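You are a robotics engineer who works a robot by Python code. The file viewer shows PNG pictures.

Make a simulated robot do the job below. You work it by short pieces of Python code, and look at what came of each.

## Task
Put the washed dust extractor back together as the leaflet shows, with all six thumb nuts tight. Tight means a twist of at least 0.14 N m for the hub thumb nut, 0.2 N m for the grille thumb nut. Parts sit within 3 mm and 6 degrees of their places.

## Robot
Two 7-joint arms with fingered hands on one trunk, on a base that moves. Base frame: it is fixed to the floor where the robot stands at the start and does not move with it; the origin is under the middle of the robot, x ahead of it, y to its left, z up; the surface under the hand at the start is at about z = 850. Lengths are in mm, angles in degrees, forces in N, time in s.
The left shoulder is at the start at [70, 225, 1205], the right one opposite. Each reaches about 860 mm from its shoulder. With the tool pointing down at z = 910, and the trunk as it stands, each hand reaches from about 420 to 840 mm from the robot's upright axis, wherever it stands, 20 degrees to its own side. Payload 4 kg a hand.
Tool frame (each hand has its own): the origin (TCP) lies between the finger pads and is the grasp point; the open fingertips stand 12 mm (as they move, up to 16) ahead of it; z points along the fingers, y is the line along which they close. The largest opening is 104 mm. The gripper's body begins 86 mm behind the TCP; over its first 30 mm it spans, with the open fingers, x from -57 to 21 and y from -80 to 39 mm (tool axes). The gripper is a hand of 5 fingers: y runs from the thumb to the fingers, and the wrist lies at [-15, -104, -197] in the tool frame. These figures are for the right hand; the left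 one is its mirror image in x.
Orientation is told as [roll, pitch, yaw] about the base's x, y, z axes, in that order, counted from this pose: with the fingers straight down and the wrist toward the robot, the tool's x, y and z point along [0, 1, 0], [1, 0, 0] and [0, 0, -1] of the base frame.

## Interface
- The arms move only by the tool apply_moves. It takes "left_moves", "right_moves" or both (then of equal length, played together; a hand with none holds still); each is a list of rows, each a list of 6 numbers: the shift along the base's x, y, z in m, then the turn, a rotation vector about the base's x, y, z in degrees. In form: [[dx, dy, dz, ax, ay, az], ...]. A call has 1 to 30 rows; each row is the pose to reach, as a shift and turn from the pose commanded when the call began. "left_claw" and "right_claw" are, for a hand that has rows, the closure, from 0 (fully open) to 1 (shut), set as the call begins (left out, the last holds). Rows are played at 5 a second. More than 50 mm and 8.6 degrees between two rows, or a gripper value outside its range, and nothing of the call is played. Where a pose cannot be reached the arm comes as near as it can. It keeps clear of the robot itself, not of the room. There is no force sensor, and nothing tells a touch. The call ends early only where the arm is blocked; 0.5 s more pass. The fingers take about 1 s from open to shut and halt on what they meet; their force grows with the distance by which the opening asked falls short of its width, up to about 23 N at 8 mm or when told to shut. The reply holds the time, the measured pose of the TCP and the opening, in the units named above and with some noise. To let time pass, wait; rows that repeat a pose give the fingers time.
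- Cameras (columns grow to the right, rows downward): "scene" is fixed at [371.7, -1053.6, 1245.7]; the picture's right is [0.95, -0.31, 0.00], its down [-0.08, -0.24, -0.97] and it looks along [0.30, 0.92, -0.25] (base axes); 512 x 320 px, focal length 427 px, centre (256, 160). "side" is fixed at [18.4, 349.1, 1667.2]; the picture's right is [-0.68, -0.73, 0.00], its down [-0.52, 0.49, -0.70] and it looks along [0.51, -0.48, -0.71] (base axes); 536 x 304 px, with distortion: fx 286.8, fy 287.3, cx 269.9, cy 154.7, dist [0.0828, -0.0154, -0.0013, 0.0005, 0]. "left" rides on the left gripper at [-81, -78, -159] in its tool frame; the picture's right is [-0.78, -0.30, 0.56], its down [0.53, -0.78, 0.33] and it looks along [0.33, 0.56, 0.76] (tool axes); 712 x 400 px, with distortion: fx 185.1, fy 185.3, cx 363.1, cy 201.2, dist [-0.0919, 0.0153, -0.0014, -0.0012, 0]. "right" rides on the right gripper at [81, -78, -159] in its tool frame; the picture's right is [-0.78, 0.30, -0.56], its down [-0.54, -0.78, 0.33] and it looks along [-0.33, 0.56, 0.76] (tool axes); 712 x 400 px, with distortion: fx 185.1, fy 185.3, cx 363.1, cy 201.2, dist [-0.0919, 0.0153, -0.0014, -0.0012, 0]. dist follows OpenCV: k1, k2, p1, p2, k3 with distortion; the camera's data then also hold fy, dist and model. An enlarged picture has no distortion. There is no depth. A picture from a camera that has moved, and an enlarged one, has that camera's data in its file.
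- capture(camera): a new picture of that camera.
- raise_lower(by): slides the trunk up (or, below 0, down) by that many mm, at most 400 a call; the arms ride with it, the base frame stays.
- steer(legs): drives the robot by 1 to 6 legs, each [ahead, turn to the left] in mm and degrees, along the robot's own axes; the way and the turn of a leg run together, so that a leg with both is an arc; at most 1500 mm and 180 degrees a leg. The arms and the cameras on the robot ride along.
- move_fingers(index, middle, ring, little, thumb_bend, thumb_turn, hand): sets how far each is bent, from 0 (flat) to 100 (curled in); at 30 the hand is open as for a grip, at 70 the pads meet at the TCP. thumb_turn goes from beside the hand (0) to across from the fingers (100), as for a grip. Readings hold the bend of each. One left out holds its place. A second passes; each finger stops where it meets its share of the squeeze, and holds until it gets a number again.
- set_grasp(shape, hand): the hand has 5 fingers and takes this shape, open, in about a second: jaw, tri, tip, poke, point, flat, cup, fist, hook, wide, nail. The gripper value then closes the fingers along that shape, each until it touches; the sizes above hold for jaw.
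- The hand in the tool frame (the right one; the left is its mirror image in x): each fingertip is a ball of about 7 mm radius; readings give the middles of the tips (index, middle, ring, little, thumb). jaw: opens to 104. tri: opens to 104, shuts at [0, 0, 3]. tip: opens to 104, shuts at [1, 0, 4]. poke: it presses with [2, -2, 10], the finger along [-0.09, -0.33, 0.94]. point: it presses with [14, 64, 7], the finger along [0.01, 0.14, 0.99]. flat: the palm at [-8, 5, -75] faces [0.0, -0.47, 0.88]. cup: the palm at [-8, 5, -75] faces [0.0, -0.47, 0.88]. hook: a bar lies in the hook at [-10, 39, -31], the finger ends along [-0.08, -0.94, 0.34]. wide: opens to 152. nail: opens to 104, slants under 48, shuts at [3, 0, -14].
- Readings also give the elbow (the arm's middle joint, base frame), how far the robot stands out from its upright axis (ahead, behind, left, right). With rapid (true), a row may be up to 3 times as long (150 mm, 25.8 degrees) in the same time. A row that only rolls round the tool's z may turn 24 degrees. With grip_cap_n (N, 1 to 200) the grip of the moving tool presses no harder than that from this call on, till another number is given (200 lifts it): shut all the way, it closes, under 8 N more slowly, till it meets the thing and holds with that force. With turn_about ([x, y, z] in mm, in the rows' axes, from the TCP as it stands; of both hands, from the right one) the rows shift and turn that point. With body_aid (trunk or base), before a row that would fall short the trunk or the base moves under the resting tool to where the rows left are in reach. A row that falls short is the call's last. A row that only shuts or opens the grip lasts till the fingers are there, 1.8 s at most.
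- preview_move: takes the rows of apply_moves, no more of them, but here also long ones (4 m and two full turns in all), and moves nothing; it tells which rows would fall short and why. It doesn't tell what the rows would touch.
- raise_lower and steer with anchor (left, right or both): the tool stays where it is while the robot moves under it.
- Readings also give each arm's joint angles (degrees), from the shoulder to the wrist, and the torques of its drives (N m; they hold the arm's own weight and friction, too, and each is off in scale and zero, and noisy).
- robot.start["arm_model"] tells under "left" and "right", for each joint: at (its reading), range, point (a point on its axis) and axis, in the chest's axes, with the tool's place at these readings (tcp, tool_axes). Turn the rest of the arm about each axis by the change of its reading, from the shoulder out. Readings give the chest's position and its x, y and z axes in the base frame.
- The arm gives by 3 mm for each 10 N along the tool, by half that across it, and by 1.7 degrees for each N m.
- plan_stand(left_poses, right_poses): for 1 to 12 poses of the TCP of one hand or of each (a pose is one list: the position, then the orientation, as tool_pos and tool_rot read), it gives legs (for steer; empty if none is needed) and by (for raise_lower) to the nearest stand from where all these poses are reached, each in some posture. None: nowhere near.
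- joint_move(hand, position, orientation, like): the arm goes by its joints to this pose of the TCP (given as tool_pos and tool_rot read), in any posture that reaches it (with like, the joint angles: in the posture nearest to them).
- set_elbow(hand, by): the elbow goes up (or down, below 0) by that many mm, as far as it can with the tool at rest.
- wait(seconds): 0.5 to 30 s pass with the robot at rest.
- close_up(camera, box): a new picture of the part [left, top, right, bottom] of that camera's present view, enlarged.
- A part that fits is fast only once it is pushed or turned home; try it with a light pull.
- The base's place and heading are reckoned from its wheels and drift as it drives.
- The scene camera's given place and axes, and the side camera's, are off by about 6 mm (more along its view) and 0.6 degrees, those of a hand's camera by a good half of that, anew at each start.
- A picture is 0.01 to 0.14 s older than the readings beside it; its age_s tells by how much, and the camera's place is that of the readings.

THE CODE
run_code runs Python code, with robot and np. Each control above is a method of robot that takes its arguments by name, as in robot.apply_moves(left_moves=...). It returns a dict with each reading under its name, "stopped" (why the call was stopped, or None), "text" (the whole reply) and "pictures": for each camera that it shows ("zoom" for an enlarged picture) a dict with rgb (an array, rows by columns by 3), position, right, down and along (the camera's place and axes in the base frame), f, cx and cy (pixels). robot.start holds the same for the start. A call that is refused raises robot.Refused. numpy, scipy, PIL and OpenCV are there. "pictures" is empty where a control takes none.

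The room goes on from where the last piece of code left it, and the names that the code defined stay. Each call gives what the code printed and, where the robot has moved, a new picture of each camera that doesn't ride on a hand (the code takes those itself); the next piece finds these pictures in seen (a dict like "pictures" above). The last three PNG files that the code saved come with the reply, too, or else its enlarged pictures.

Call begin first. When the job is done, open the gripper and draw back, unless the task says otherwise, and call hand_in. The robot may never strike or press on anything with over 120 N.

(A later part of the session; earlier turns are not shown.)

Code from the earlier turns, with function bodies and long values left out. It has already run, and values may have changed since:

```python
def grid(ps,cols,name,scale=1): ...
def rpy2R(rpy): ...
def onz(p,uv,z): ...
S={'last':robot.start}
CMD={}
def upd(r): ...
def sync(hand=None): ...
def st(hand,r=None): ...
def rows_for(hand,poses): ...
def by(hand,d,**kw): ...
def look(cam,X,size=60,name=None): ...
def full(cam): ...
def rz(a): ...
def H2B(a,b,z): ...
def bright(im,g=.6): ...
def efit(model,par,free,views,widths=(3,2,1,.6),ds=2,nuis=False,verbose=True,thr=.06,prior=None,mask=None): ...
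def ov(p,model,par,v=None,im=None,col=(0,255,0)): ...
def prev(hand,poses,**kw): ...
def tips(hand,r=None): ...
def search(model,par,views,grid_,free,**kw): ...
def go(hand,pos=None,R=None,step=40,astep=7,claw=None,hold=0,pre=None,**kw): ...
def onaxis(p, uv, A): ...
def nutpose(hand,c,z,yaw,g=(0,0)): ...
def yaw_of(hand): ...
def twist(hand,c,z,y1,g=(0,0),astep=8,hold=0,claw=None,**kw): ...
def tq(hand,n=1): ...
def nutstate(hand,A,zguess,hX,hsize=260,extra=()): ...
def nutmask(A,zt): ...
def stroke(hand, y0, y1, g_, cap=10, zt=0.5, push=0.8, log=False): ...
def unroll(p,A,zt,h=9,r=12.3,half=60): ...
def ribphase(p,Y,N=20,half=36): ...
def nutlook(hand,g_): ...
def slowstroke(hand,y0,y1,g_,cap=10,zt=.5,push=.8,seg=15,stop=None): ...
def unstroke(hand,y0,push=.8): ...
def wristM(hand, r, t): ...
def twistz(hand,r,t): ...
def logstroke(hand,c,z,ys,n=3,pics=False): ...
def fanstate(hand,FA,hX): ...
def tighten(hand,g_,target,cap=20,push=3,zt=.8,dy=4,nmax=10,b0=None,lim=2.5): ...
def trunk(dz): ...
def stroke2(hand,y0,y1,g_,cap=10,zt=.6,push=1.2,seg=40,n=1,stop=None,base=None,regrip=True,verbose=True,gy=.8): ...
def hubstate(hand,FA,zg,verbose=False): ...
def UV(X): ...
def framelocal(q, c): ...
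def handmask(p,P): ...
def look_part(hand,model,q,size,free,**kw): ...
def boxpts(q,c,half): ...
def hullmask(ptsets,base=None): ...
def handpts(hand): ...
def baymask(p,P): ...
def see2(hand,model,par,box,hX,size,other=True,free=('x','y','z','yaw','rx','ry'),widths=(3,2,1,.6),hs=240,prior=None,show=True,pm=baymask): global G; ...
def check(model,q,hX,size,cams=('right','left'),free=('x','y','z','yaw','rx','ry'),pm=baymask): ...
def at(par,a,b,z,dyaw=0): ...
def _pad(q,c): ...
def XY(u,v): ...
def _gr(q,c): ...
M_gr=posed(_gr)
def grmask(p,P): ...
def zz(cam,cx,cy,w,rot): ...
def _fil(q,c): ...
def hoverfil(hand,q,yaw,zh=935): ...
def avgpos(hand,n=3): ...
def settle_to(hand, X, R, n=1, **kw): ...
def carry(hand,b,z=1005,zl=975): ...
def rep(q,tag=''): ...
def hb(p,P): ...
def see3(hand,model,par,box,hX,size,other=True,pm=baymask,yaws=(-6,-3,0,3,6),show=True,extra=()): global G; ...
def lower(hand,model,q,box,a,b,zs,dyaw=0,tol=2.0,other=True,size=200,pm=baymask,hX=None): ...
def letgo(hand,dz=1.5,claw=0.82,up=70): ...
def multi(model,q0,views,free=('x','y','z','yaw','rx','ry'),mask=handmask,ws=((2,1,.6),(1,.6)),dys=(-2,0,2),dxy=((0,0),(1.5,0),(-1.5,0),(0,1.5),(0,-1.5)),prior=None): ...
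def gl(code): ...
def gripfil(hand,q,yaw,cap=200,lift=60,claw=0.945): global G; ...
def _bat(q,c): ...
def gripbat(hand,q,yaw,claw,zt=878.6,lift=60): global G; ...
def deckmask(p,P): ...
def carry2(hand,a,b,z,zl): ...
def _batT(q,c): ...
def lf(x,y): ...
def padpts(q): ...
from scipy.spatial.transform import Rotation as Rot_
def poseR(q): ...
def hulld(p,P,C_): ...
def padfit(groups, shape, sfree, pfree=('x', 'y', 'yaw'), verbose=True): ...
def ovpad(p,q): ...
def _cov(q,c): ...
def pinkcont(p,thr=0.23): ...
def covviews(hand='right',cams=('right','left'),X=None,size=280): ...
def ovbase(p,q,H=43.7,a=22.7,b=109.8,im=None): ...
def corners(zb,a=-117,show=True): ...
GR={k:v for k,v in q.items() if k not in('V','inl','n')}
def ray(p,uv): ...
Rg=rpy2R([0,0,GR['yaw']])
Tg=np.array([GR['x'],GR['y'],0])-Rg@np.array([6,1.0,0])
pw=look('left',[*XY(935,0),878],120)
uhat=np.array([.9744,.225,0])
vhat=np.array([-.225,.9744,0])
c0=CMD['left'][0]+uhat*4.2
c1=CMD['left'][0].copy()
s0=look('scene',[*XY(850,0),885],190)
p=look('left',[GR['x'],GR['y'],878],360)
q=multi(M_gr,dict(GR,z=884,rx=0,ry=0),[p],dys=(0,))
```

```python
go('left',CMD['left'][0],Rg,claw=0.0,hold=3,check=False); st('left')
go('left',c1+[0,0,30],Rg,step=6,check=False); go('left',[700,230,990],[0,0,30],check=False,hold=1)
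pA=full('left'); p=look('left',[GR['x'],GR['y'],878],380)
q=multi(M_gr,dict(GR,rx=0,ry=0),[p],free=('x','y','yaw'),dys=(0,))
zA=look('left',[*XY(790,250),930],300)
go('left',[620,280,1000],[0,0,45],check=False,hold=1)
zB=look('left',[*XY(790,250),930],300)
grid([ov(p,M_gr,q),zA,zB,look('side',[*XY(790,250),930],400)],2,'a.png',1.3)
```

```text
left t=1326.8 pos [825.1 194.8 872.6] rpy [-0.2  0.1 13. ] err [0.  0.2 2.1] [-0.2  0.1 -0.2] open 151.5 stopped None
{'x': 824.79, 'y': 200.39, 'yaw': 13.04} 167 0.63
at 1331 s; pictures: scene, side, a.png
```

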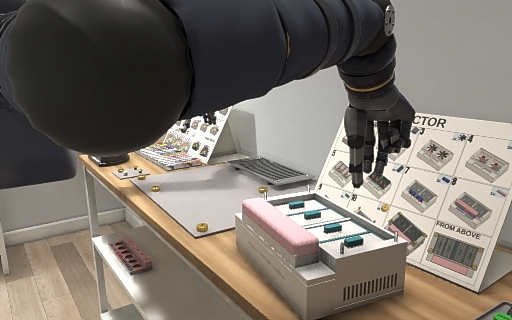

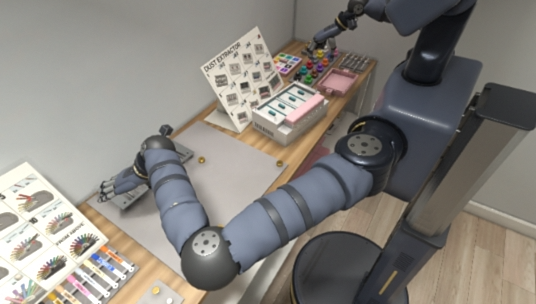

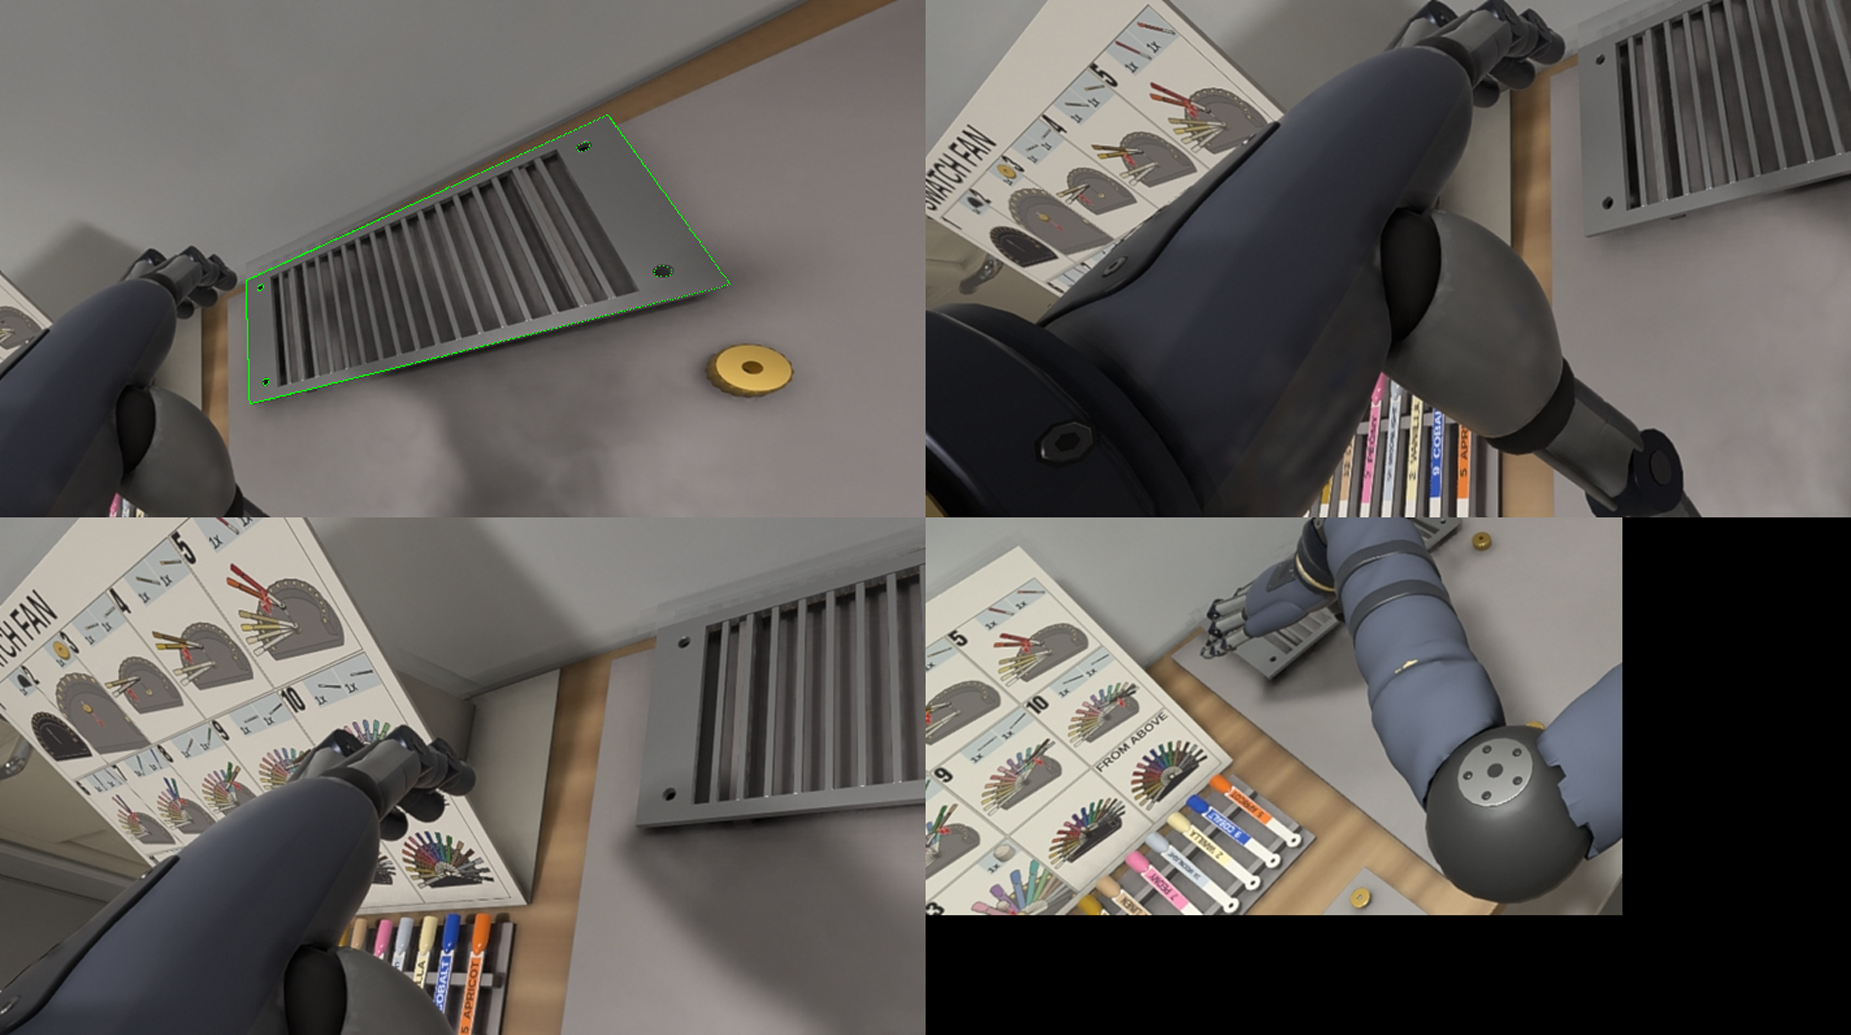

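```python
GR2={k:v for k,v in q.items() if k not in('V','inl','n')}
print('other leaflet',[np.round(UV(onz(zB,(a_/1.3,(b_-517)/1.3),855)),0) for a_,b_ in [(528,903),(560,668)]])
go('left',[660,180,1000],[0,0,13],check=False)
upd(robot.set_grasp(shape='tip',hand='left')); upd(robot.set_grasp(shape='tip',hand='right'))
go('left',CMD['left'][0],CMD['left'][1],claw=0.1,hold=3,grip_cap_n=200,check=False); go('right',CMD['right'][0],CMD['right'][1],claw=0.1,hold=3,grip_cap_n=200,check=False)
print(S['last']['left_fingertips'],S['last']['left_opening']); print(S['last']['right_fingertips'],S['last']['right_opening'])
def endR(hand,yaw,rho,dy=0):
    s=1 if hand=='left' else -1
    return rz(yaw)@Rot_.from_euler('x',-s*rho,degrees=True).as_matrix()@rz(dy)@rpy2R([0,0,0])
for du,dv in [(0,0),(-28,-45)]:
    for hand,s in (('right',-1),('left',1)):
        X=np.array([*XY(849+du,10+dv+s*161),871.]); R_=endR(hand,13,28)
        print(hand,du,dv,np.round(X+R_@np.array([15*s,-104,-197])))
        r=prev(hand,[(np.array([*XY(700,10+dv+s*175),1020.]),R_),(X+[0,0,40],R_),(X,R_)])
for hand,s in (('right',-1),('left',1)):
    R_=endR(hand,5.7,28); r=prev(hand,[(H2B(0,s*161,1000),R_),(H2B(0,s*161,943),R_)])
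```

```text
other leaflet [array([740., 250., 855.]), array([931., 257., 855.])]
[[0.5, 53.3, 4.4], [9.1, -2.5, -46.6], [24.8, -6.5, -55.5], [36.9, -8.4, -62.9], [0.2, -54.5, 3.1]] 94.9
[[-0.2, 53.1, 3.6], [-7.9, -4.0, -47.4], [-25.1, -6.9, -54.1], [-35.6, -9.3, -62.5], [0.8, -55.5, 3.0]] 93.7
right 0 0 [ 784.  -83. 1038.]
right right hand would fall short: row 2, 3 (row 2: the arm would meet the robot's body; short by 26.0 mm and 0.0 degrees; no clear posture reaches the last pose from here; it does with the base 100.0 mm ahead and 0.0 to the left; with body_aid the robot looks for a place from which the rows are in reach)
right fingertips at the last pose, as now bent (base frame): [[913.0, 57.0, 867.0], [864.0, 14.0, 908.0], [865.0, -5.0, 907.0], [866.0, -19.0, 908.0], [807.0, 33.0, 868.0]]
left 0 0 [ 664.  437. 1038.]
left left hand would fall short: row 2, 3 (row 2: the arm is stretched; short by 84.0 mm and 0.0 degrees; no clear posture reaches the last pose from here; it does with the base 200.0 mm ahead and 0.0 to the left; with body_aid the robot looks for a place from which the rows are in reach)
left fingertips at the last pose, as now bent (base frame): [[841.0, 368.0, 869.0], [779.0, 386.0, 910.0], [771.0, 403.0, 909.0], [767.0, 416.0, 910.0], [737.0, 344.0, 870.0]]
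right -28 -45 [ 767. -133. 1038.]
right every row is in reach
right fingertips at the last pose, as now bent (base frame): [[896.0, 7.0, 867.0], [846.0, -37.0, 908.0], [848.0, -56.0, 907.0], [849.0, -69.0, 908.0], [790.0, -17.0, 868.0]]
left -28 -45 [ 647.  387. 1038.]
left left hand would fall short: row 2, 3 (row 2: the arm is stretched; short by 20.0 mm and 0.0 degrees; the last pose is in reach with the trunk moved by -150.0 mm; with body_aid the robot looks for a place from which the rows are in reach)
left fingertips at the last pose, as now bent (base frame): [[824.0, 318.0, 869.0], [762.0, 336.0, 910.0], [754.0, 353.0, 909.0], [750.0, 366.0, 910.0], [720.0, 294.0, 870.0]]
right every row is in reach
right fingertips at the last pose, as now bent (base frame): [[790.0, -548.0, 939.0], [736.0, -585.0, 980.0], [735.0, -604.0, 979.0], [734.0, -617.0, 980.0], [682.0, -558.0, 940.0]]
left every row is in reach
left fingertips at the last pose, as now bent (base frame): [[758.0, -230.0, 941.0], [699.0, -204.0, 982.0], [694.0, -187.0, 981.0], [691.0, -173.0, 982.0], [652.0, -241.0, 942.0]]
at 1337 s; pictures: scene, side
```

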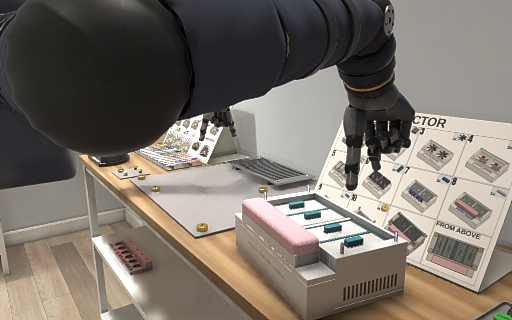

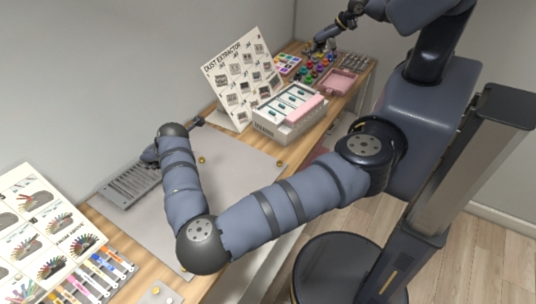

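```python
upd(robot.set_grasp(shape='wide',hand='left'))
Rg=rpy2R([0,0,GR2['yaw']]); cg=c1-uhat*0.5
go('left',cg+[0,0,60]-uhat*30,Rg,claw=0.0,check=False); go('left',cg+[0,0,30],Rg,step=8,hold=1,check=False)
go('left',cg+[0,0,1],Rg,step=5,hold=1,check=False); st('left'); print(np.round([UV(t_) for t_ in tips('left')],1))
go('left',cg+[0,0,1],Rg,claw=0.10,hold=3,check=False); st('left')
go('left',cg+[0,0,1]-uhat*12-vhat*21,Rg,step=4,hold=1,check=False); st('left')
p=look('left',[GR['x'],GR['y']-20,878],380)
X=np.array([GR2['x'],GR2['y'],0])-uhat*12-vhat*21
q=search(M_gr,dict(GR2,x=X[0],y=X[1]),[p],[dict(y=d,yaw=w) for d in (0,4,8,14,20) for w in (-2,0,2)],['x','y','yaw'],widths=(3,2,1,.6),mask=handmask); print(UV([q['x'],q['y'],0]))
grid([ov(p,M_gr,q),bright(look('scene',[*XY(830,-30),885],220)['rgb'])],2,'a.png',1.3)
```

```text
left t=1342.7 pos [824.2 193.5 866.1] rpy [ 0.  -0.1 12.9] err [-0.4 -1.   1.6] [ 0.  -0.1 -0.1] open 151.8 stopped None
[[928.9  -2.5 879.5]
 [930.2  14.7 879.6]
 [930.   31.1 883.4]
 [923.2  48.9 904.1]
 [762.3   3.3 881.2]]
left t=1344.6 pos [824.2 193.8 867.8] rpy [ 0.   0.3 13. ] err [-0.4 -0.7  3.3] [-0.1  0.3 -0. ] open 137.3 stopped None
left t=1346.7 pos [818.1 172.9 867.7] rpy [ 0.1 -0.1 13. ] err [0.5 1.6 3.2] [ 0.1 -0.1 -0. ] open 136.5 stopped None
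{'x': 815.64, 'y': 182.42, 'yaw': 12.18} 90 0.67
[835.80068171  -5.76645444   0.        ]
at 1347 s; pictures: scene, side, a.png
```

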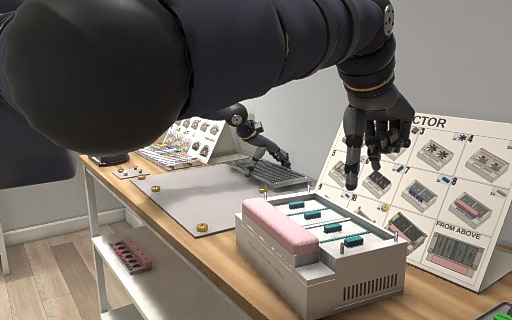

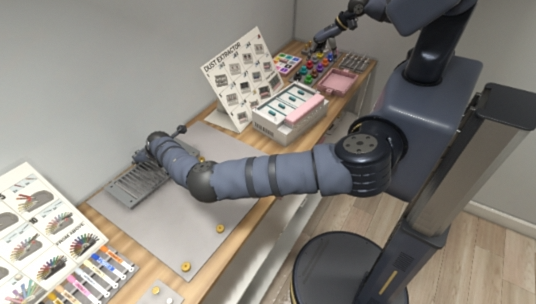

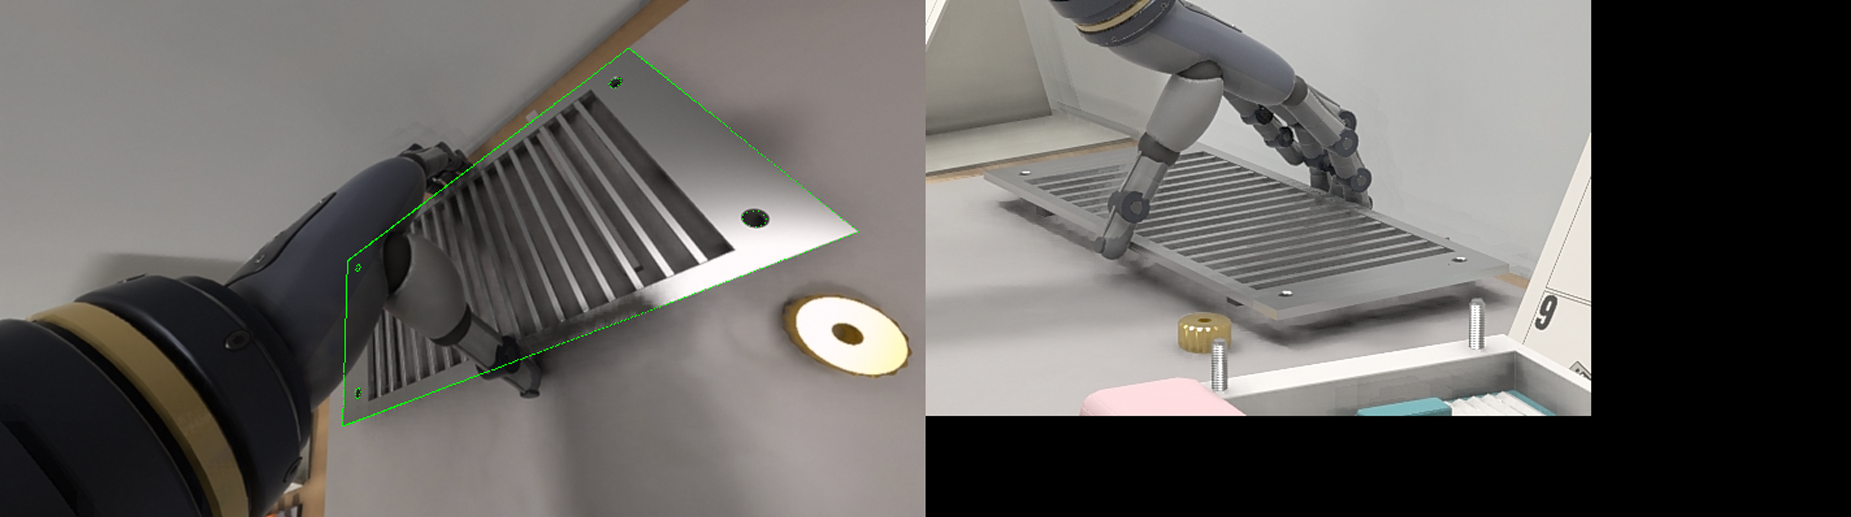

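```python
c2=CMD['left'][0].copy()
go('left',c2-uhat*14-vhat*27,rpy2R([0,0,13.8]),step=4,hold=1,check=False); st('left')
go('left',c2-uhat*31-vhat*29,rpy2R([0,0,13.8]),step=4,hold=1,check=False); st('left')
go('left',CMD['left'][0],CMD['left'][1],claw=0.0,hold=3,check=False)
by('left',[0,0,30],step=8,check=False); by('left',[-50,20,60],check=False,hold=1)
X=np.array([*XY(805,-31),0])
p=look('left',[X[0],X[1],878],400)
q=search(M_gr,dict(GR2,x=X[0],y=X[1]),[p],[dict(x=e_,y=d,yaw=w) for e_ in (-3,3) for d in (-6,-2,2,6,10) for w in (-2,0,2)],['x','y','yaw'],widths=(3,2,1,.6),mask=handmask); print(UV([q['x'],q['y'],0]))
GR3={k:v for k,v in q.items() if k not in('V','inl','n')}
grid([ov(p,M_gr,q),bright(look('scene',[*XY(800,-60),885],240)['rgb'])],2,'a.png',1.3)
```

```text
left t=1349.0 pos [810.  144.  866.2] rpy [ 0.1  0.  13.5] err [-0.   2.2  1.7] [ 0.1  0.  -0.3] open 138.7 stopped None
left t=1350.7 pos [794.3 136.1 865.5] rpy [ 0.1  0.  13.4] err [0.4 0.  1. ] [ 0.1  0.  -0.4] open 136.0 stopped None
{'x': 792.62, 'y': 150.31, 'yaw': 11.85} 122 0.56
[806.14821383 -31.880995     0.        ]
at 1355 s; pictures: scene, side, a.png
```

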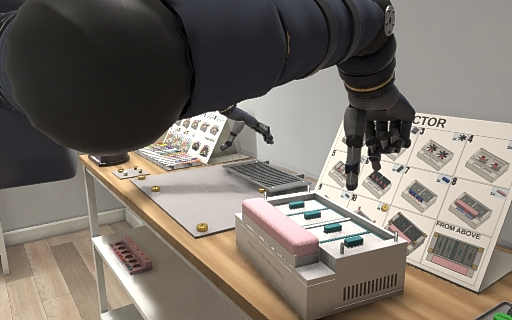

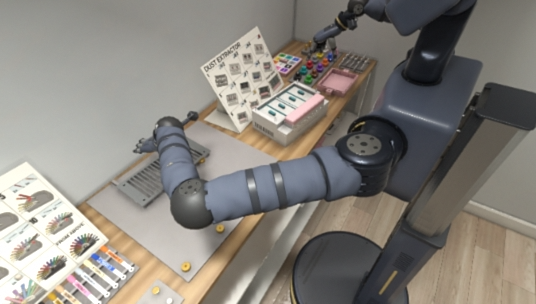

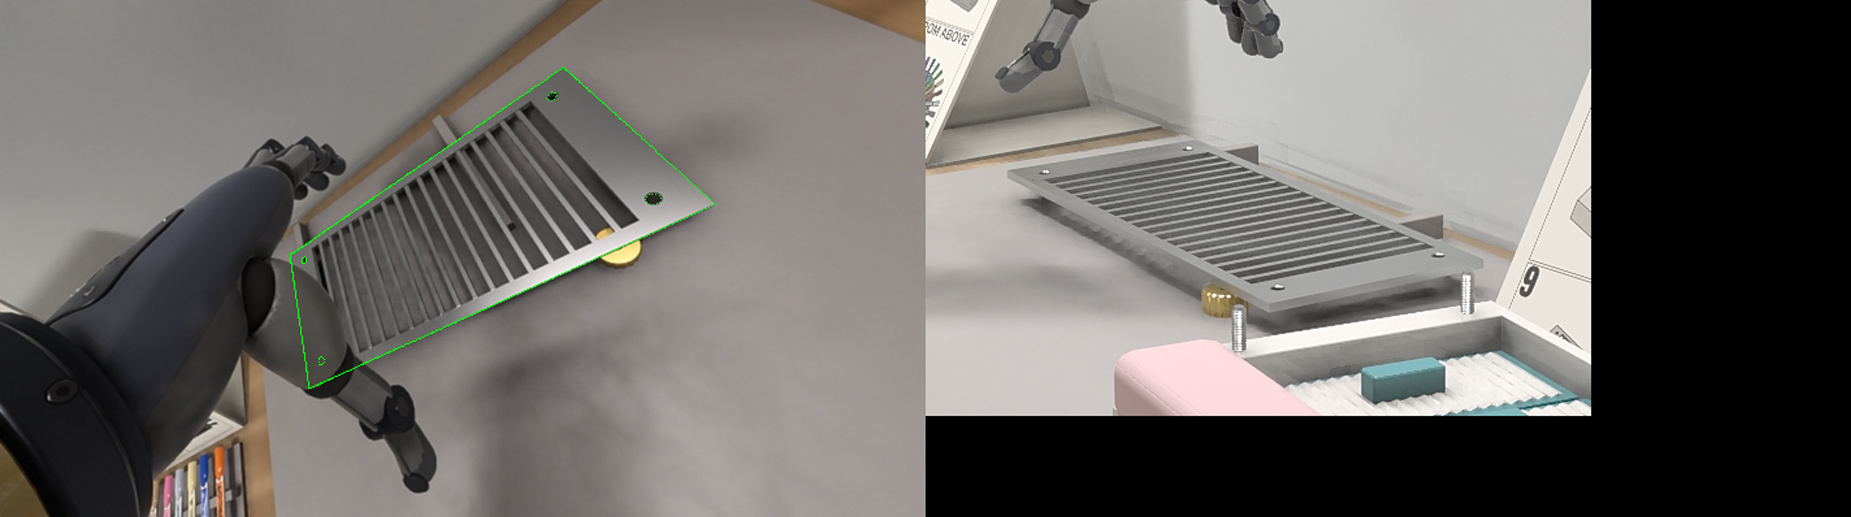

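```python
go('left',[640,200,1010],[0,0,12],check=False)
upd(robot.set_grasp(shape='tip',hand='left')); go('left',CMD['left'][0],CMD['left'][1],claw=0.1,hold=3,grip_cap_n=200,check=False)
print(S['last']['left_fingertips'],S['last']['chest position'] if 'chest position' in S['last'] else [k for k in S['last'] if 'chest' in k])
RHO=27
SG={'left':1,'right':-1}
def endpose(hand,c,yaw,gap,zball,rho=None):
    # tool pose with the two ball centres 'gap' outside the plate's end edge, at height zball
    rho=RHO if rho is None else rho; s=SG[hand]; R_=endR(hand,yaw,rho)
    Xb=np.array([c[0],c[1],0])+rz(yaw)@np.array([0,s*(156.4+gap),0])+[0,0,zball]
    return Xb-R_@np.array([0.3,-0.8,3.5]),R_
cG=[GR3['x'],GR3['y']]; yG=GR3['yaw']
for hand in ('left','right'):
    X,R_=endpose(hand,cG,yG,14,868.5); X2,_=endpose(hand,cG,yG,3,868.5)
    r=prev(hand,[(X+[-100,-20,150],R_),(X+[0,0,60],R_),(X,R_),(X2,R_)])
```

```text
[[-0.2, 50.0, 5.4], [8.7, -4.4, -46.9], [24.7, -7.4, -54.5], [36.4, -7.9, -61.3], [0.0, -55.3, 3.3]] [164.7, -286.2, 1234.6]
left left hand would fall short: row 2, 3, 4 (row 2: the arm is stretched; short by 11.0 mm and 0.0 degrees; the last pose is in reach with the trunk moved by -100.0 mm; with body_aid the robot looks for a place from which the rows are in reach)
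left fingertips at the last pose, as now bent (base frame): [[810.0, 316.0, 869.0], [751.0, 336.0, 911.0], [744.0, 353.0, 911.0], [740.0, 365.0, 911.0], [707.0, 295.0, 870.0]]
right every row is in reach
right fingertips at the last pose, as now bent (base frame): [[879.0, 5.0, 867.0], [828.0, -37.0, 909.0], [829.0, -56.0, 908.0], [830.0, -69.0, 909.0], [772.0, -17.0, 868.0]]
at 1358 s; pictures: scene, side
```

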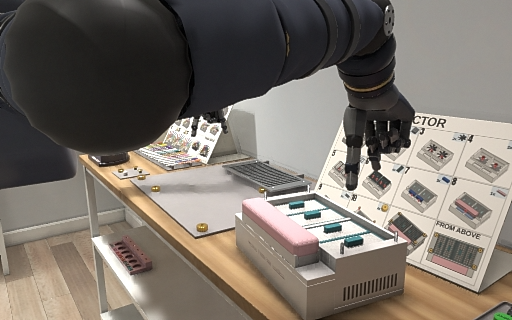

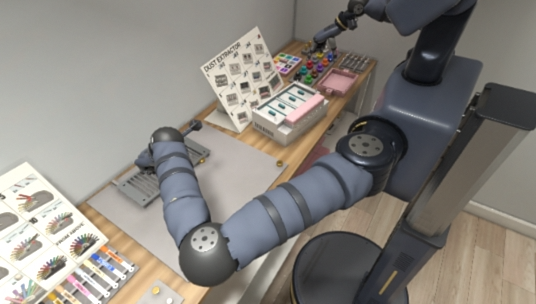

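```python
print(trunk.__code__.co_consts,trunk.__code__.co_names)
r=robot.raise_lower(by=-105,anchor='both'); upd(r); print(r['stopped']); sync('left'); sync('right'); st('left'); st('right')
print(S['last']['left_elbow'],S['last']['right_elbow'],[ (k,S['last'][k]) for k in S['last'] if 'chest' in k][:1])
for hand in ('left','right'):
    X,R_=endpose(hand,cG,yG,14,868.5); X2,_=endpose(hand,cG,yG,3,868.5)
    r=prev(hand,[(X+[-100,-20,150],R_),(X+[0,0,60],R_),(X,R_),(X2,R_),(X2+[0,0,40],R_),(X2+[-80,-20,130],R_)])
```

```text
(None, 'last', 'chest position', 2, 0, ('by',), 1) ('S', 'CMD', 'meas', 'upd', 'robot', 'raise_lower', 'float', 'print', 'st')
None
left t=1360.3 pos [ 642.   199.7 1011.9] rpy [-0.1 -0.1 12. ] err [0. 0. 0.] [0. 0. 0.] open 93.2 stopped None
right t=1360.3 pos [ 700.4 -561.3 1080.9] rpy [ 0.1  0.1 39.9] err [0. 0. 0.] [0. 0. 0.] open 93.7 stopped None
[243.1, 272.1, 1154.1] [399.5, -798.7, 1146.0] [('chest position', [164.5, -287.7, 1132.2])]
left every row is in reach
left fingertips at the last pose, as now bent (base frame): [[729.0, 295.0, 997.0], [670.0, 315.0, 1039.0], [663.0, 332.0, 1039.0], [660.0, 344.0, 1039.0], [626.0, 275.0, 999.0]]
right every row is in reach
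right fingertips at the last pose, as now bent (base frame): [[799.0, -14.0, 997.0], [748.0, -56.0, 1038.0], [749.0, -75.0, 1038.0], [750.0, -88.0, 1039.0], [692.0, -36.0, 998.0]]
at 1360 s; pictures: scene, side
```

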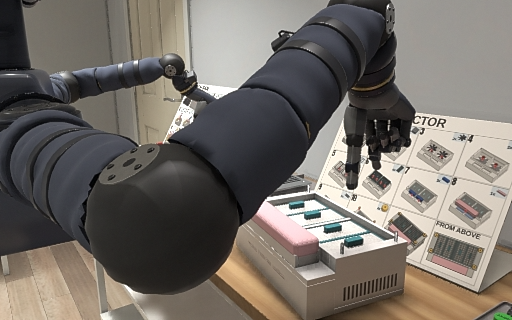

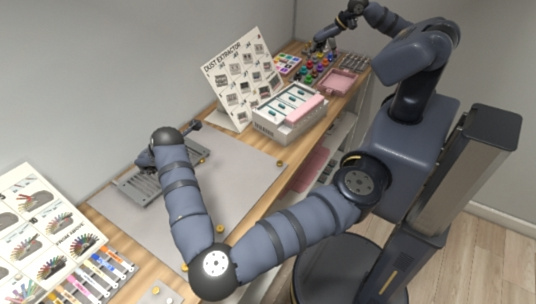

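```python
XR,RR=endpose('right',cG,yG,16,868.5); XL,RL=endpose('left',cG,yG,16,868.5)
for X,R_ in [(np.array([700,-400,1060.]),rpy2R([0,0,30])),(np.array([700,-200,1030.]),endR('right',15,15)),(XR+[-70,-15,120],RR),(XR+[0,0,75],RR)]:
    go('right',X,R_,step=30,check=False); print(S['last']['right_elbow'])
for X,R_ in [(XL+[-70,-15,110],RL),(XL+[0,0,45],RL)]:
    go('left',X,R_,step=25,check=False); print(S['last']['left_elbow'])
go('right',XR+[0,0,45],RR,step=10,check=False,hold=1); print(S['last']['right_elbow'])
st('left'); st('right')
def endviews(c,yaw,z,size=190):
    return [look(h_,np.array([c[0],c[1],z])+rz(yaw)@np.array([0,SG[h_]*135,0]),size) for h_ in ('left','right')]
ev=endviews(cG,yG,878)
qs_=[multi(M_gr,dict(GR3,rx=0,ry=0),[v],free=('x','y','yaw'),dys=(0,)) for v in ev]
grid([ov(v,M_gr,q_) for v,q_ in zip(ev,qs_)],2,'a.png',1.3)
```

```text
[499.3, -735.7, 1160.9]
[597.4, -593.3, 1152.6]
[609.6, -458.1, 1113.9]
[606.1, -416.1, 1098.2]
[278.7, 265.1, 1128.2]
[394.8, 201.9, 1104.4]
[600.7, -416.7, 1080.9]
left t=1371.0 pos [756.1 322.1 916.1] rpy [-26.9   0.   11.6] err [-1.6  1.6 -0.7] [ 0.1  0.  -0.3] open 93.2 stopped None
right t=1371.0 pos [828.6 -18.9 914.5] rpy [27.2 -0.1 11.8] err [-0.6  1.2 -2. ] [ 0.2 -0.1 -0.1] open 93.7 stopped None
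{'x': 793.09, 'y': 150.37, 'yaw': 11.96} 82 0.77
{'x': 793.24, 'y': 149.17, 'yaw': 11.86} 81 0.65
at 1371 s; pictures: scene, side, a.png
```

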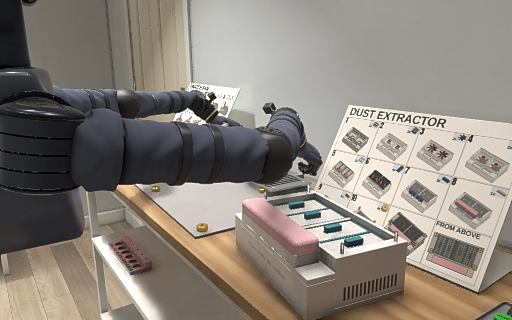

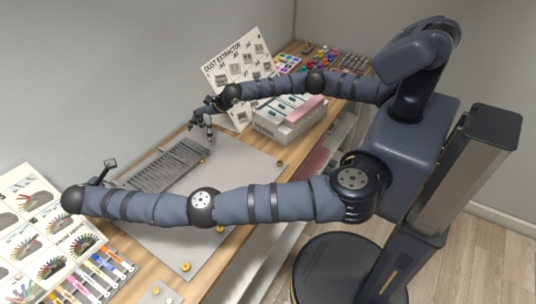

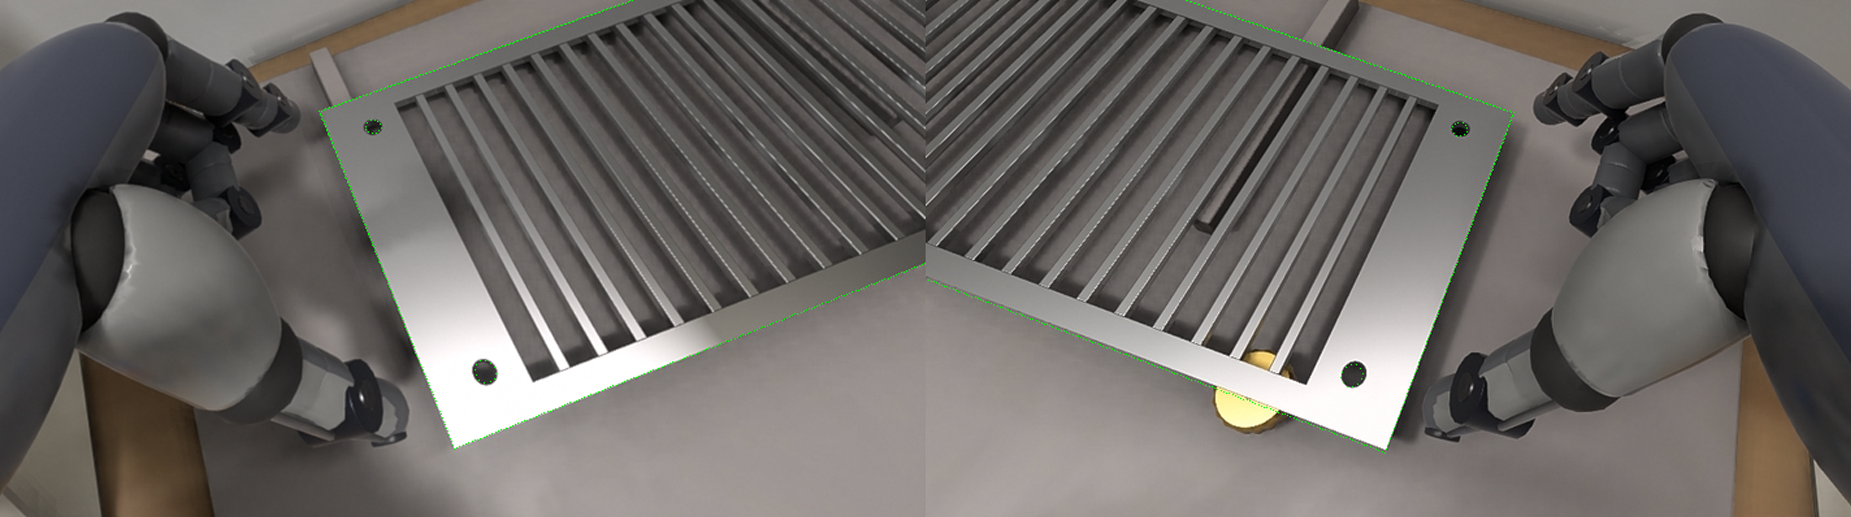

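```python
from scipy.spatial.transform import Slerp
def go2(PL,PR,step=6,astep=1.0,hold=0,show=True):
    tg={'left':PL,'right':PR}; n=1
    for h_ in tg:
        d=np.linalg.norm(tg[h_][0]-CMD[h_][0]); an=np.degrees(Rot_.from_matrix(tg[h_][1]@CMD[h_][1].T).magnitude())
        n=max(n,int(np.ceil(d/step)),int(np.ceil(an/astep)))
    seq={}
    for h_ in tg:
        p0_,Ra=np.array(CMD[h_][0],float),CMD[h_][1]; rv=Rot_.from_matrix(tg[h_][1]@Ra.T).as_rotvec()
        seq[h_]=[(p0_+(tg[h_][0]-p0_)*s,Rot_.from_rotvec(rv*s).as_matrix()@Ra) for s in list(np.arange(1,n+1)/n)+[1.0]*hold]
    N=n+hold
    for i in range(0,N,30):
        kw={h_+'_moves':[[float(x) for x in row] for row in rows_for(h_,seq[h_][i:i+30])] for h_ in tg}
        r=robot.apply_moves(**kw); upd(r)
        for h_ in tg: CMD[h_]=type(CMD[h_])(seq[h_][min(i+30,N)-1]) if isinstance(CMD[h_],(list,tuple)) else seq[h_][min(i+30,N)-1]
        if r['stopped'] or 'short' in r['text']: print('!!',r['stopped'],r['text'][:400]); raise RuntimeError('go2 stopped')
    if show: st('left'); st('right')
def balls(c,yaw):
    Rz=rz(yaw); return {h_:np.round((tips(h_)[[0,4]]-[c[0],c[1],0])@Rz,1).tolist() for h_ in ('left','right')}
print(type(CMD['left']))
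cG=[793.15,149.8]; yG=11.9
go2(endpose('left',cG,yG,16,880),endpose('right',cG,yG,16,882),step=8,hold=1); print(balls(cG,yG),S['last']['right_elbow'])
go2(endpose('left',cG,yG,16,869),endpose('right',cG,yG,16,871),step=3,hold=1); print(balls(cG,yG),S['last']['right_elbow'])
ev=endviews(cG,yG,878)
grid([ov(v,M_gr,dict(GR3,x=cG[0],y=cG[1],yaw=yG)) for v in ev],2,'a.png',1.3)
```

```text
<class 'tuple'>
left t=1372.7 pos [756.1 318.5 884.1] rpy [-26.9  -0.1  11.6] err [-2.  -1.5  0.8] [ 0.1 -0.1 -0.3] open 93.2 stopped None
right t=1372.7 pos [828.8 -21.2 881.6] rpy [27.2 -0.2 11.8] err [-1.1 -0.7 -3.4] [ 0.2 -0.2 -0.1] open 93.7 stopped None
{'left': [[48.5, 169.8, 879.5], [-56.8, 171.5, 881.1]], 'right': [[52.7, -173.3, 878.5], [-55.9, -172.5, 879.1]]} [600.2, -413.8, 1064.6]
left t=1374.7 pos [756.3 317.7 871.8] rpy [-26.9   0.   11.5] err [-1.8 -2.3 -0.5] [ 0.1  0.  -0.4] open 93.2 stopped None
right t=1374.7 pos [830.7 -20.4 872.3] rpy [27.2 -0.2 11.8] err [ 0.8  0.1 -1.7] [ 0.2 -0.2 -0.1] open 93.7 stopped None
{'left': [[48.5, 168.9, 867.1], [-56.7, 170.8, 868.9]], 'right': [[54.8, -172.9, 869.2], [-53.8, -172.1, 869.8]]} [594.8, -414.4, 1055.8]
at 1375 s; pictures: scene, side, a.png
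```

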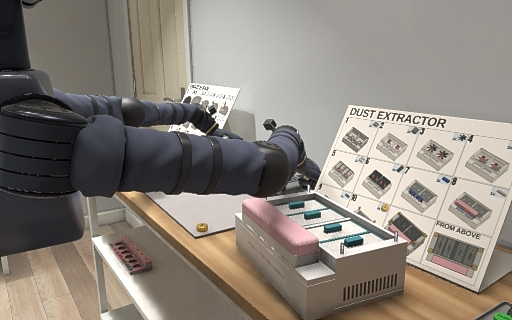

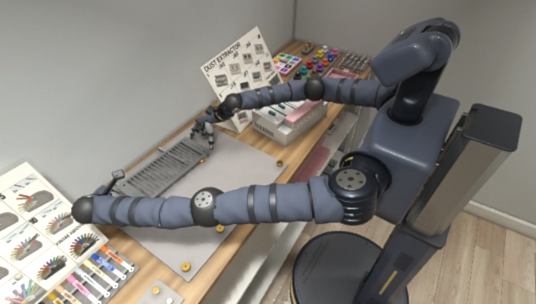

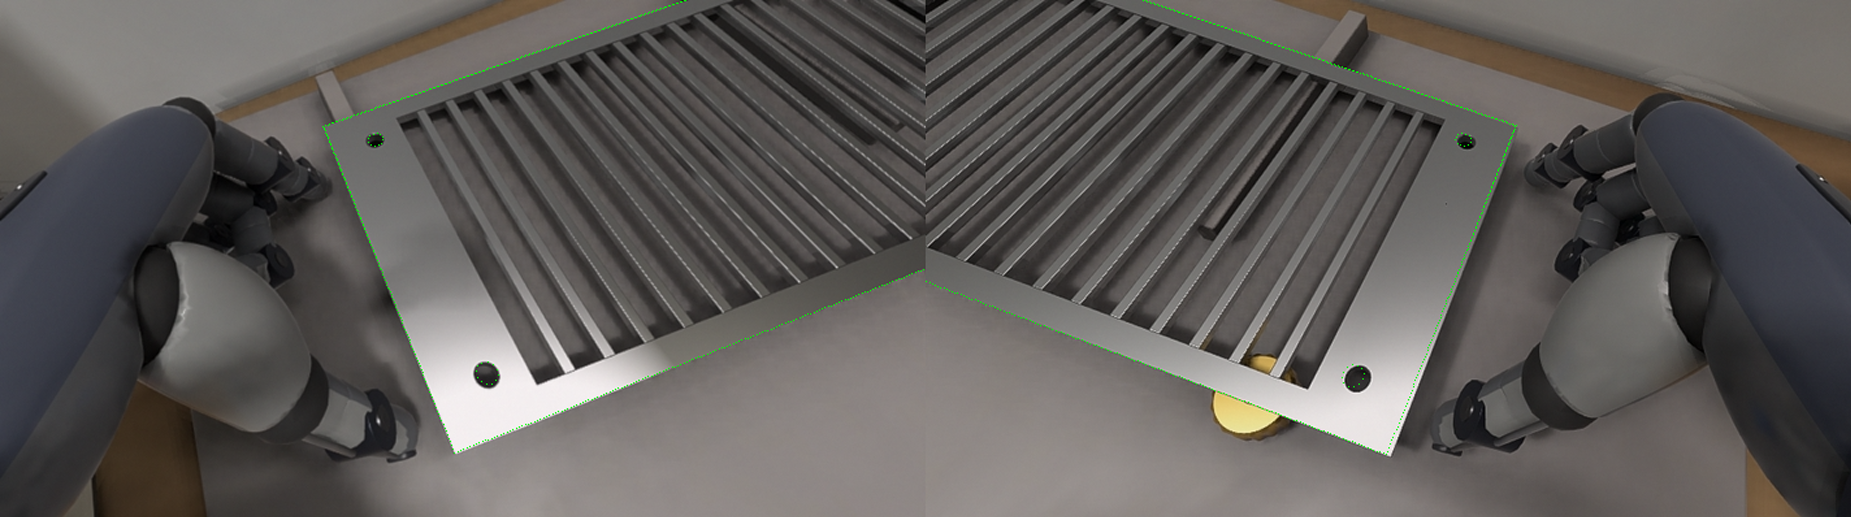

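```python
PP=dict(c=np.array([cG[0],cG[1],877.6]),R=rz(yG))
REL={h_:[PP['R'].T@(CMD[h_][0]-PP['c']),PP['R'].T@CMD[h_][1]] for h_ in ('left','right')}
def adj(h_,d=(0,0,0),rot=(0,0,0)):
    REL[h_][0]=REL[h_][0]+np.array(d,float); REL[h_][1]=Rot_.from_rotvec(rot,degrees=True).as_matrix()@REL[h_][1]
def plate(c=None,R=None,**kw):
    if c is not None: PP['c']=np.array(c,float)
    if R is not None: PP['R']=R
    go2(*[(PP['c']+PP['R']@REL[h_][0],PP['R']@REL[h_][1]) for h_ in ('left','right')],**kw)
def pb():
    print({h_:np.round((tips(h_)[[0,4]]-PP['c'])@PP['R'],1).tolist() for h_ in ('left','right')}, 'x',[[S['last'][h_+'_fingertips'][i][0] for i in (0,4)] for h_ in ('left','right')])
adj('left',(4,-5,0.3),(0,-0.9,1.0)); adj('right',(0,7.5,-1.0),(0,0,0.4))
plate(step=2,hold=2); pb()
for i in range(3):
    adj('left',(0,-2,0)); adj('right',(0,2,0)); plate(step=2,hold=2); pb()
ev=endviews(cG,yG,878)
qs_=[multi(M_gr,dict(GR3,rx=0,ry=0),[v],free=('x','y','yaw'),dys=(0,)) for v in ev]
grid([ov(v,M_gr,q_) for v,q_ in zip(ev,qs_)],2,'a.png',1.3)
```

```text
left t=1376.0 pos [762.7 316.1 872.3] rpy [-27.   -0.5  12.8] err [-0.4  0.2 -0.3] [-0.1  0.4 -0.1] open 93.2 stopped None
right t=1376.0 pos [828.2 -13.5 872.3] rpy [27.   0.  12.3] err [-0.1 -0.3 -0.7] [-0.  0.  0.] open 93.7 stopped None
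{'left': [[54.6, 167.2, -9.6], [-50.7, 166.6, -8.7]], 'right': [[53.7, -165.2, -8.6], [-54.9, -165.3, -7.6]]} x [[-0.2, 0.0], [-0.2, 0.8]]
left t=1377.0 pos [763.1 314.4 871.9] rpy [-27.   -0.5  12.8] err [-0.4  0.5 -0.7] [-0.1  0.4 -0.1] open 93.2 stopped None
right t=1377.0 pos [828.  -10.5 870.7] rpy [27.   0.  12.3] err [ 0.1  0.8 -2.3] [-0.  0.  0.] open 93.7 stopped None
{'left': [[54.6, 165.4, -10.0], [-50.7, 164.9, -9.1]], 'right': [[54.1, -162.2, -10.2], [-54.5, -162.4, -9.2]]} x [[-0.2, 0.0], [-0.2, 0.8]]
left t=1378.1 pos [762.  312.6 871.7] rpy [-27.   -0.6  12.8] err [-1.9  0.6 -0.9] [-0.1  0.3 -0.1] open 93.2 stopped None
right t=1378.1 pos [827.4 -10.2 872.4] rpy [27.   0.  12.3] err [-0.1 -0.9 -0.6] [-0.  0.  0.] open 93.4 stopped None
{'left': [[53.2, 163.9, -10.1], [-52.1, 163.4, -9.4]], 'right': [[53.6, -161.8, -8.5], [-54.4, -162.3, -7.8]]} x [[-0.2, 0.0], [-0.2, 0.3]]
left t=1379.4 pos [762.  310.3 872.6] rpy [-27.   -0.5  12.7] err [-2.3  0.3  0. ] [-0.1  0.4 -0.2] open 95.6 stopped None
right t=1379.4 pos [826.7  -7.3 872.6] rpy [27.   0.1 12.4] err [-0.4  0.  -0.4] [-0.   0.1  0.1] open 88.5 stopped None
{'left': [[55.2, 162.4, -7.4], [-52.5, 161.7, -8.8]], 'right': [[53.5, -158.7, -8.4], [-53.6, -160.8, -7.5]]} x [[-0.3, 0.6], [-0.2, -0.9]]
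{'x': 792.58, 'y': 150.66, 'yaw': 12.12} 83 0.82
{'x': 793.15, 'y': 151.18, 'yaw': 12.21} 82 0.78
at 1379 s; pictures: scene, side, a.png
```

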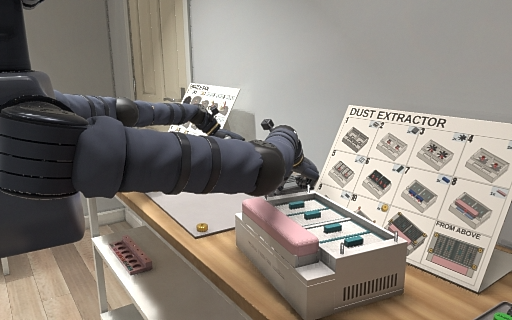

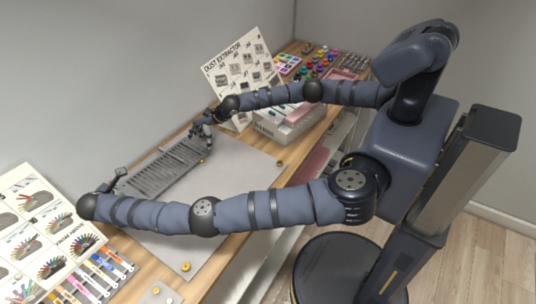

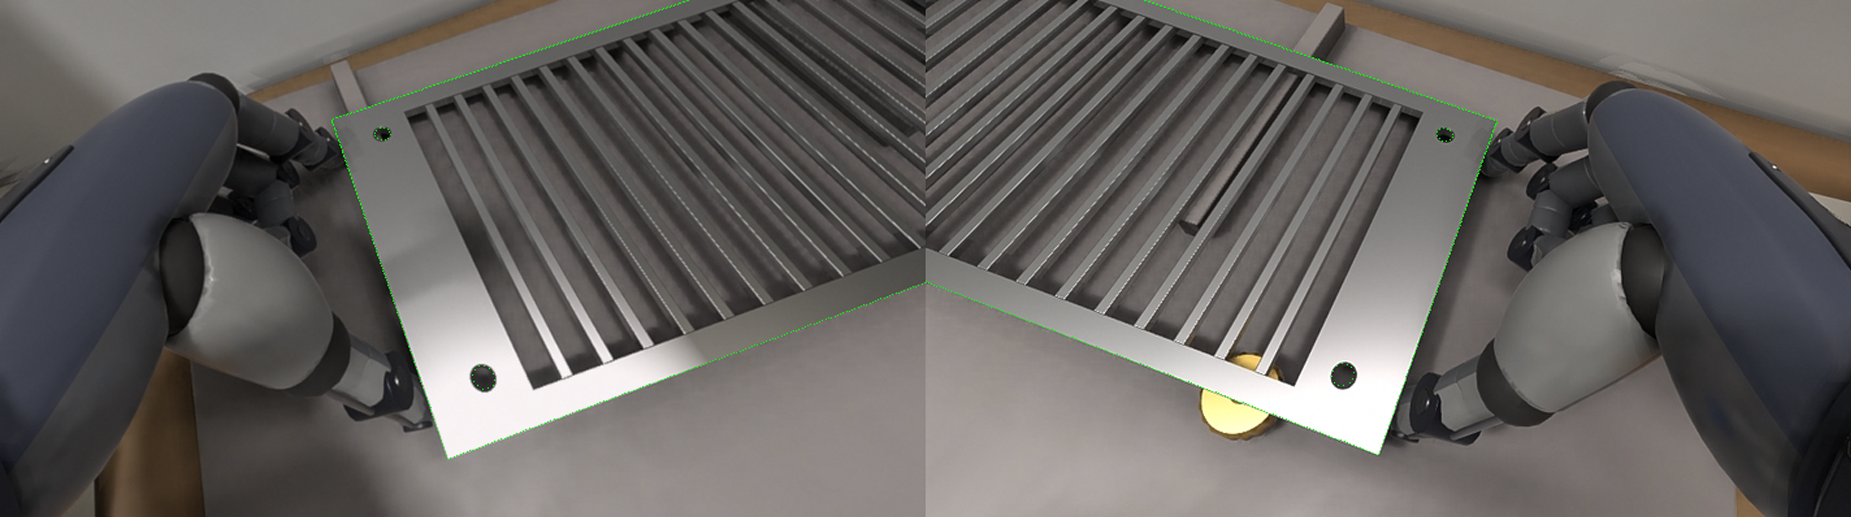

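```python
def seeplate(show=True,size=190,q0=None):
    Rp=PP['R']; e_=Rot_.from_matrix(Rp).as_euler('xyz',degrees=True)
    q0=q0 or dict(GR3,x=PP['c'][0],y=PP['c'][1],z=PP['c'][2],yaw=e_[2],rx=e_[0],ry=e_[1])
    ev=endviews(PP['c'],e_[2],PP['c'][2],size)
    best=[]
    for dz in (-4,-2,0,2,4):
        for d in ((0,0),(1.5,0),(-1.5,0),(0,1.5),(0,-1.5)):
            r_=efit(M_gr,dict(q0,z=q0['z']+dz,x=q0['x']+d[0],y=q0['y']+d[1]),['x','y','z','yaw','rx','ry'],ev,widths=(2,1,.6),mask=handmask,verbose=False); best.append((r_['inl']*r_['n'],r_))
    q=max(best,key=lambda t_:t_[0])[1]
    print('plate rel',np.round((np.array([q['x'],q['y'],q['z']])-PP['c'])@Rp,1),'z %.1f yaw %.2f rx %.2f ry %.2f n %d inl %.2f'%(q['z'],q['yaw'],q['rx'],q['ry'],q['n'],q['inl']))
    if show: grid([ov(v,M_gr,q) for v in ev],2,'a.png',1.3)
    return ev,q
for i in range(2):
    adj('left',(0,-2,0)); adj('right',(0,2,0)); plate(step=2,hold=2); pb(); print(S['last']['left_fingertips'][::4],S['last']['right_fingertips'][::4])
    ev,q=seeplate()
```

```text
left t=1380.5 pos [763.3 309.3 872.4] rpy [-27.   -0.6  12.9] err [-1.4  1.2 -0.2] [-0.1  0.3  0. ] open 93.7 stopped None
right t=1380.5 pos [826.6  -6.5 871.3] rpy [27.   0.2 12.4] err [-0.1 -1.1 -1.7] [-0.   0.2  0.1] open 90.5 stopped None
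{'left': [[49.0, 161.5, -10.3], [-45.6, 162.4, -11.6]], 'right': [[54.4, -157.5, -9.0], [-52.0, -159.8, -9.2]]} x [[1.2, 3.6], [0.5, -1.0]]
[[1.2, 45.2, 5.7], [3.6, -49.3, 4.8]] [[0.5, 53.9, 3.1], [-1.0, -52.5, 3.0]]
plate rel [ 1.5  1.7 -2.5] z 875.1 yaw 12.02 rx 0.52 ry -2.83 n 160 inl 0.69
left t=1381.8 pos [763.7 309.1 871.5] rpy [-27.   -0.6  13.2] err [-1.4  3.  -1.1] [-0.1  0.3  0.3] open 94.7 stopped None
right t=1381.8 pos [827.8  -5.5 870.5] rpy [26.9  0.  12.3] err [ 1.5 -2.1 -2.5] [-0.1 -0.  -0. ] open 94.0 stopped None
{'left': [[53.3, 161.7, -10.0], [-46.3, 162.3, -10.8]], 'right': [[51.7, -157.0, -11.7], [-51.1, -157.9, -9.2]]} x [[0.8, 3.2], [-0.5, 0.5]]
[[0.8, 49.2, 4.5], [3.2, -50.4, 3.1]] [[-0.5, 49.8, 4.9], [0.5, -53.0, 2.6]]
plate rel [0.8 0.7 2.3] z 879.9 yaw 11.61 rx 0.14 ry 1.24 n 141 inl 0.68
at 1382 s; pictures: scene, side, a.png
```

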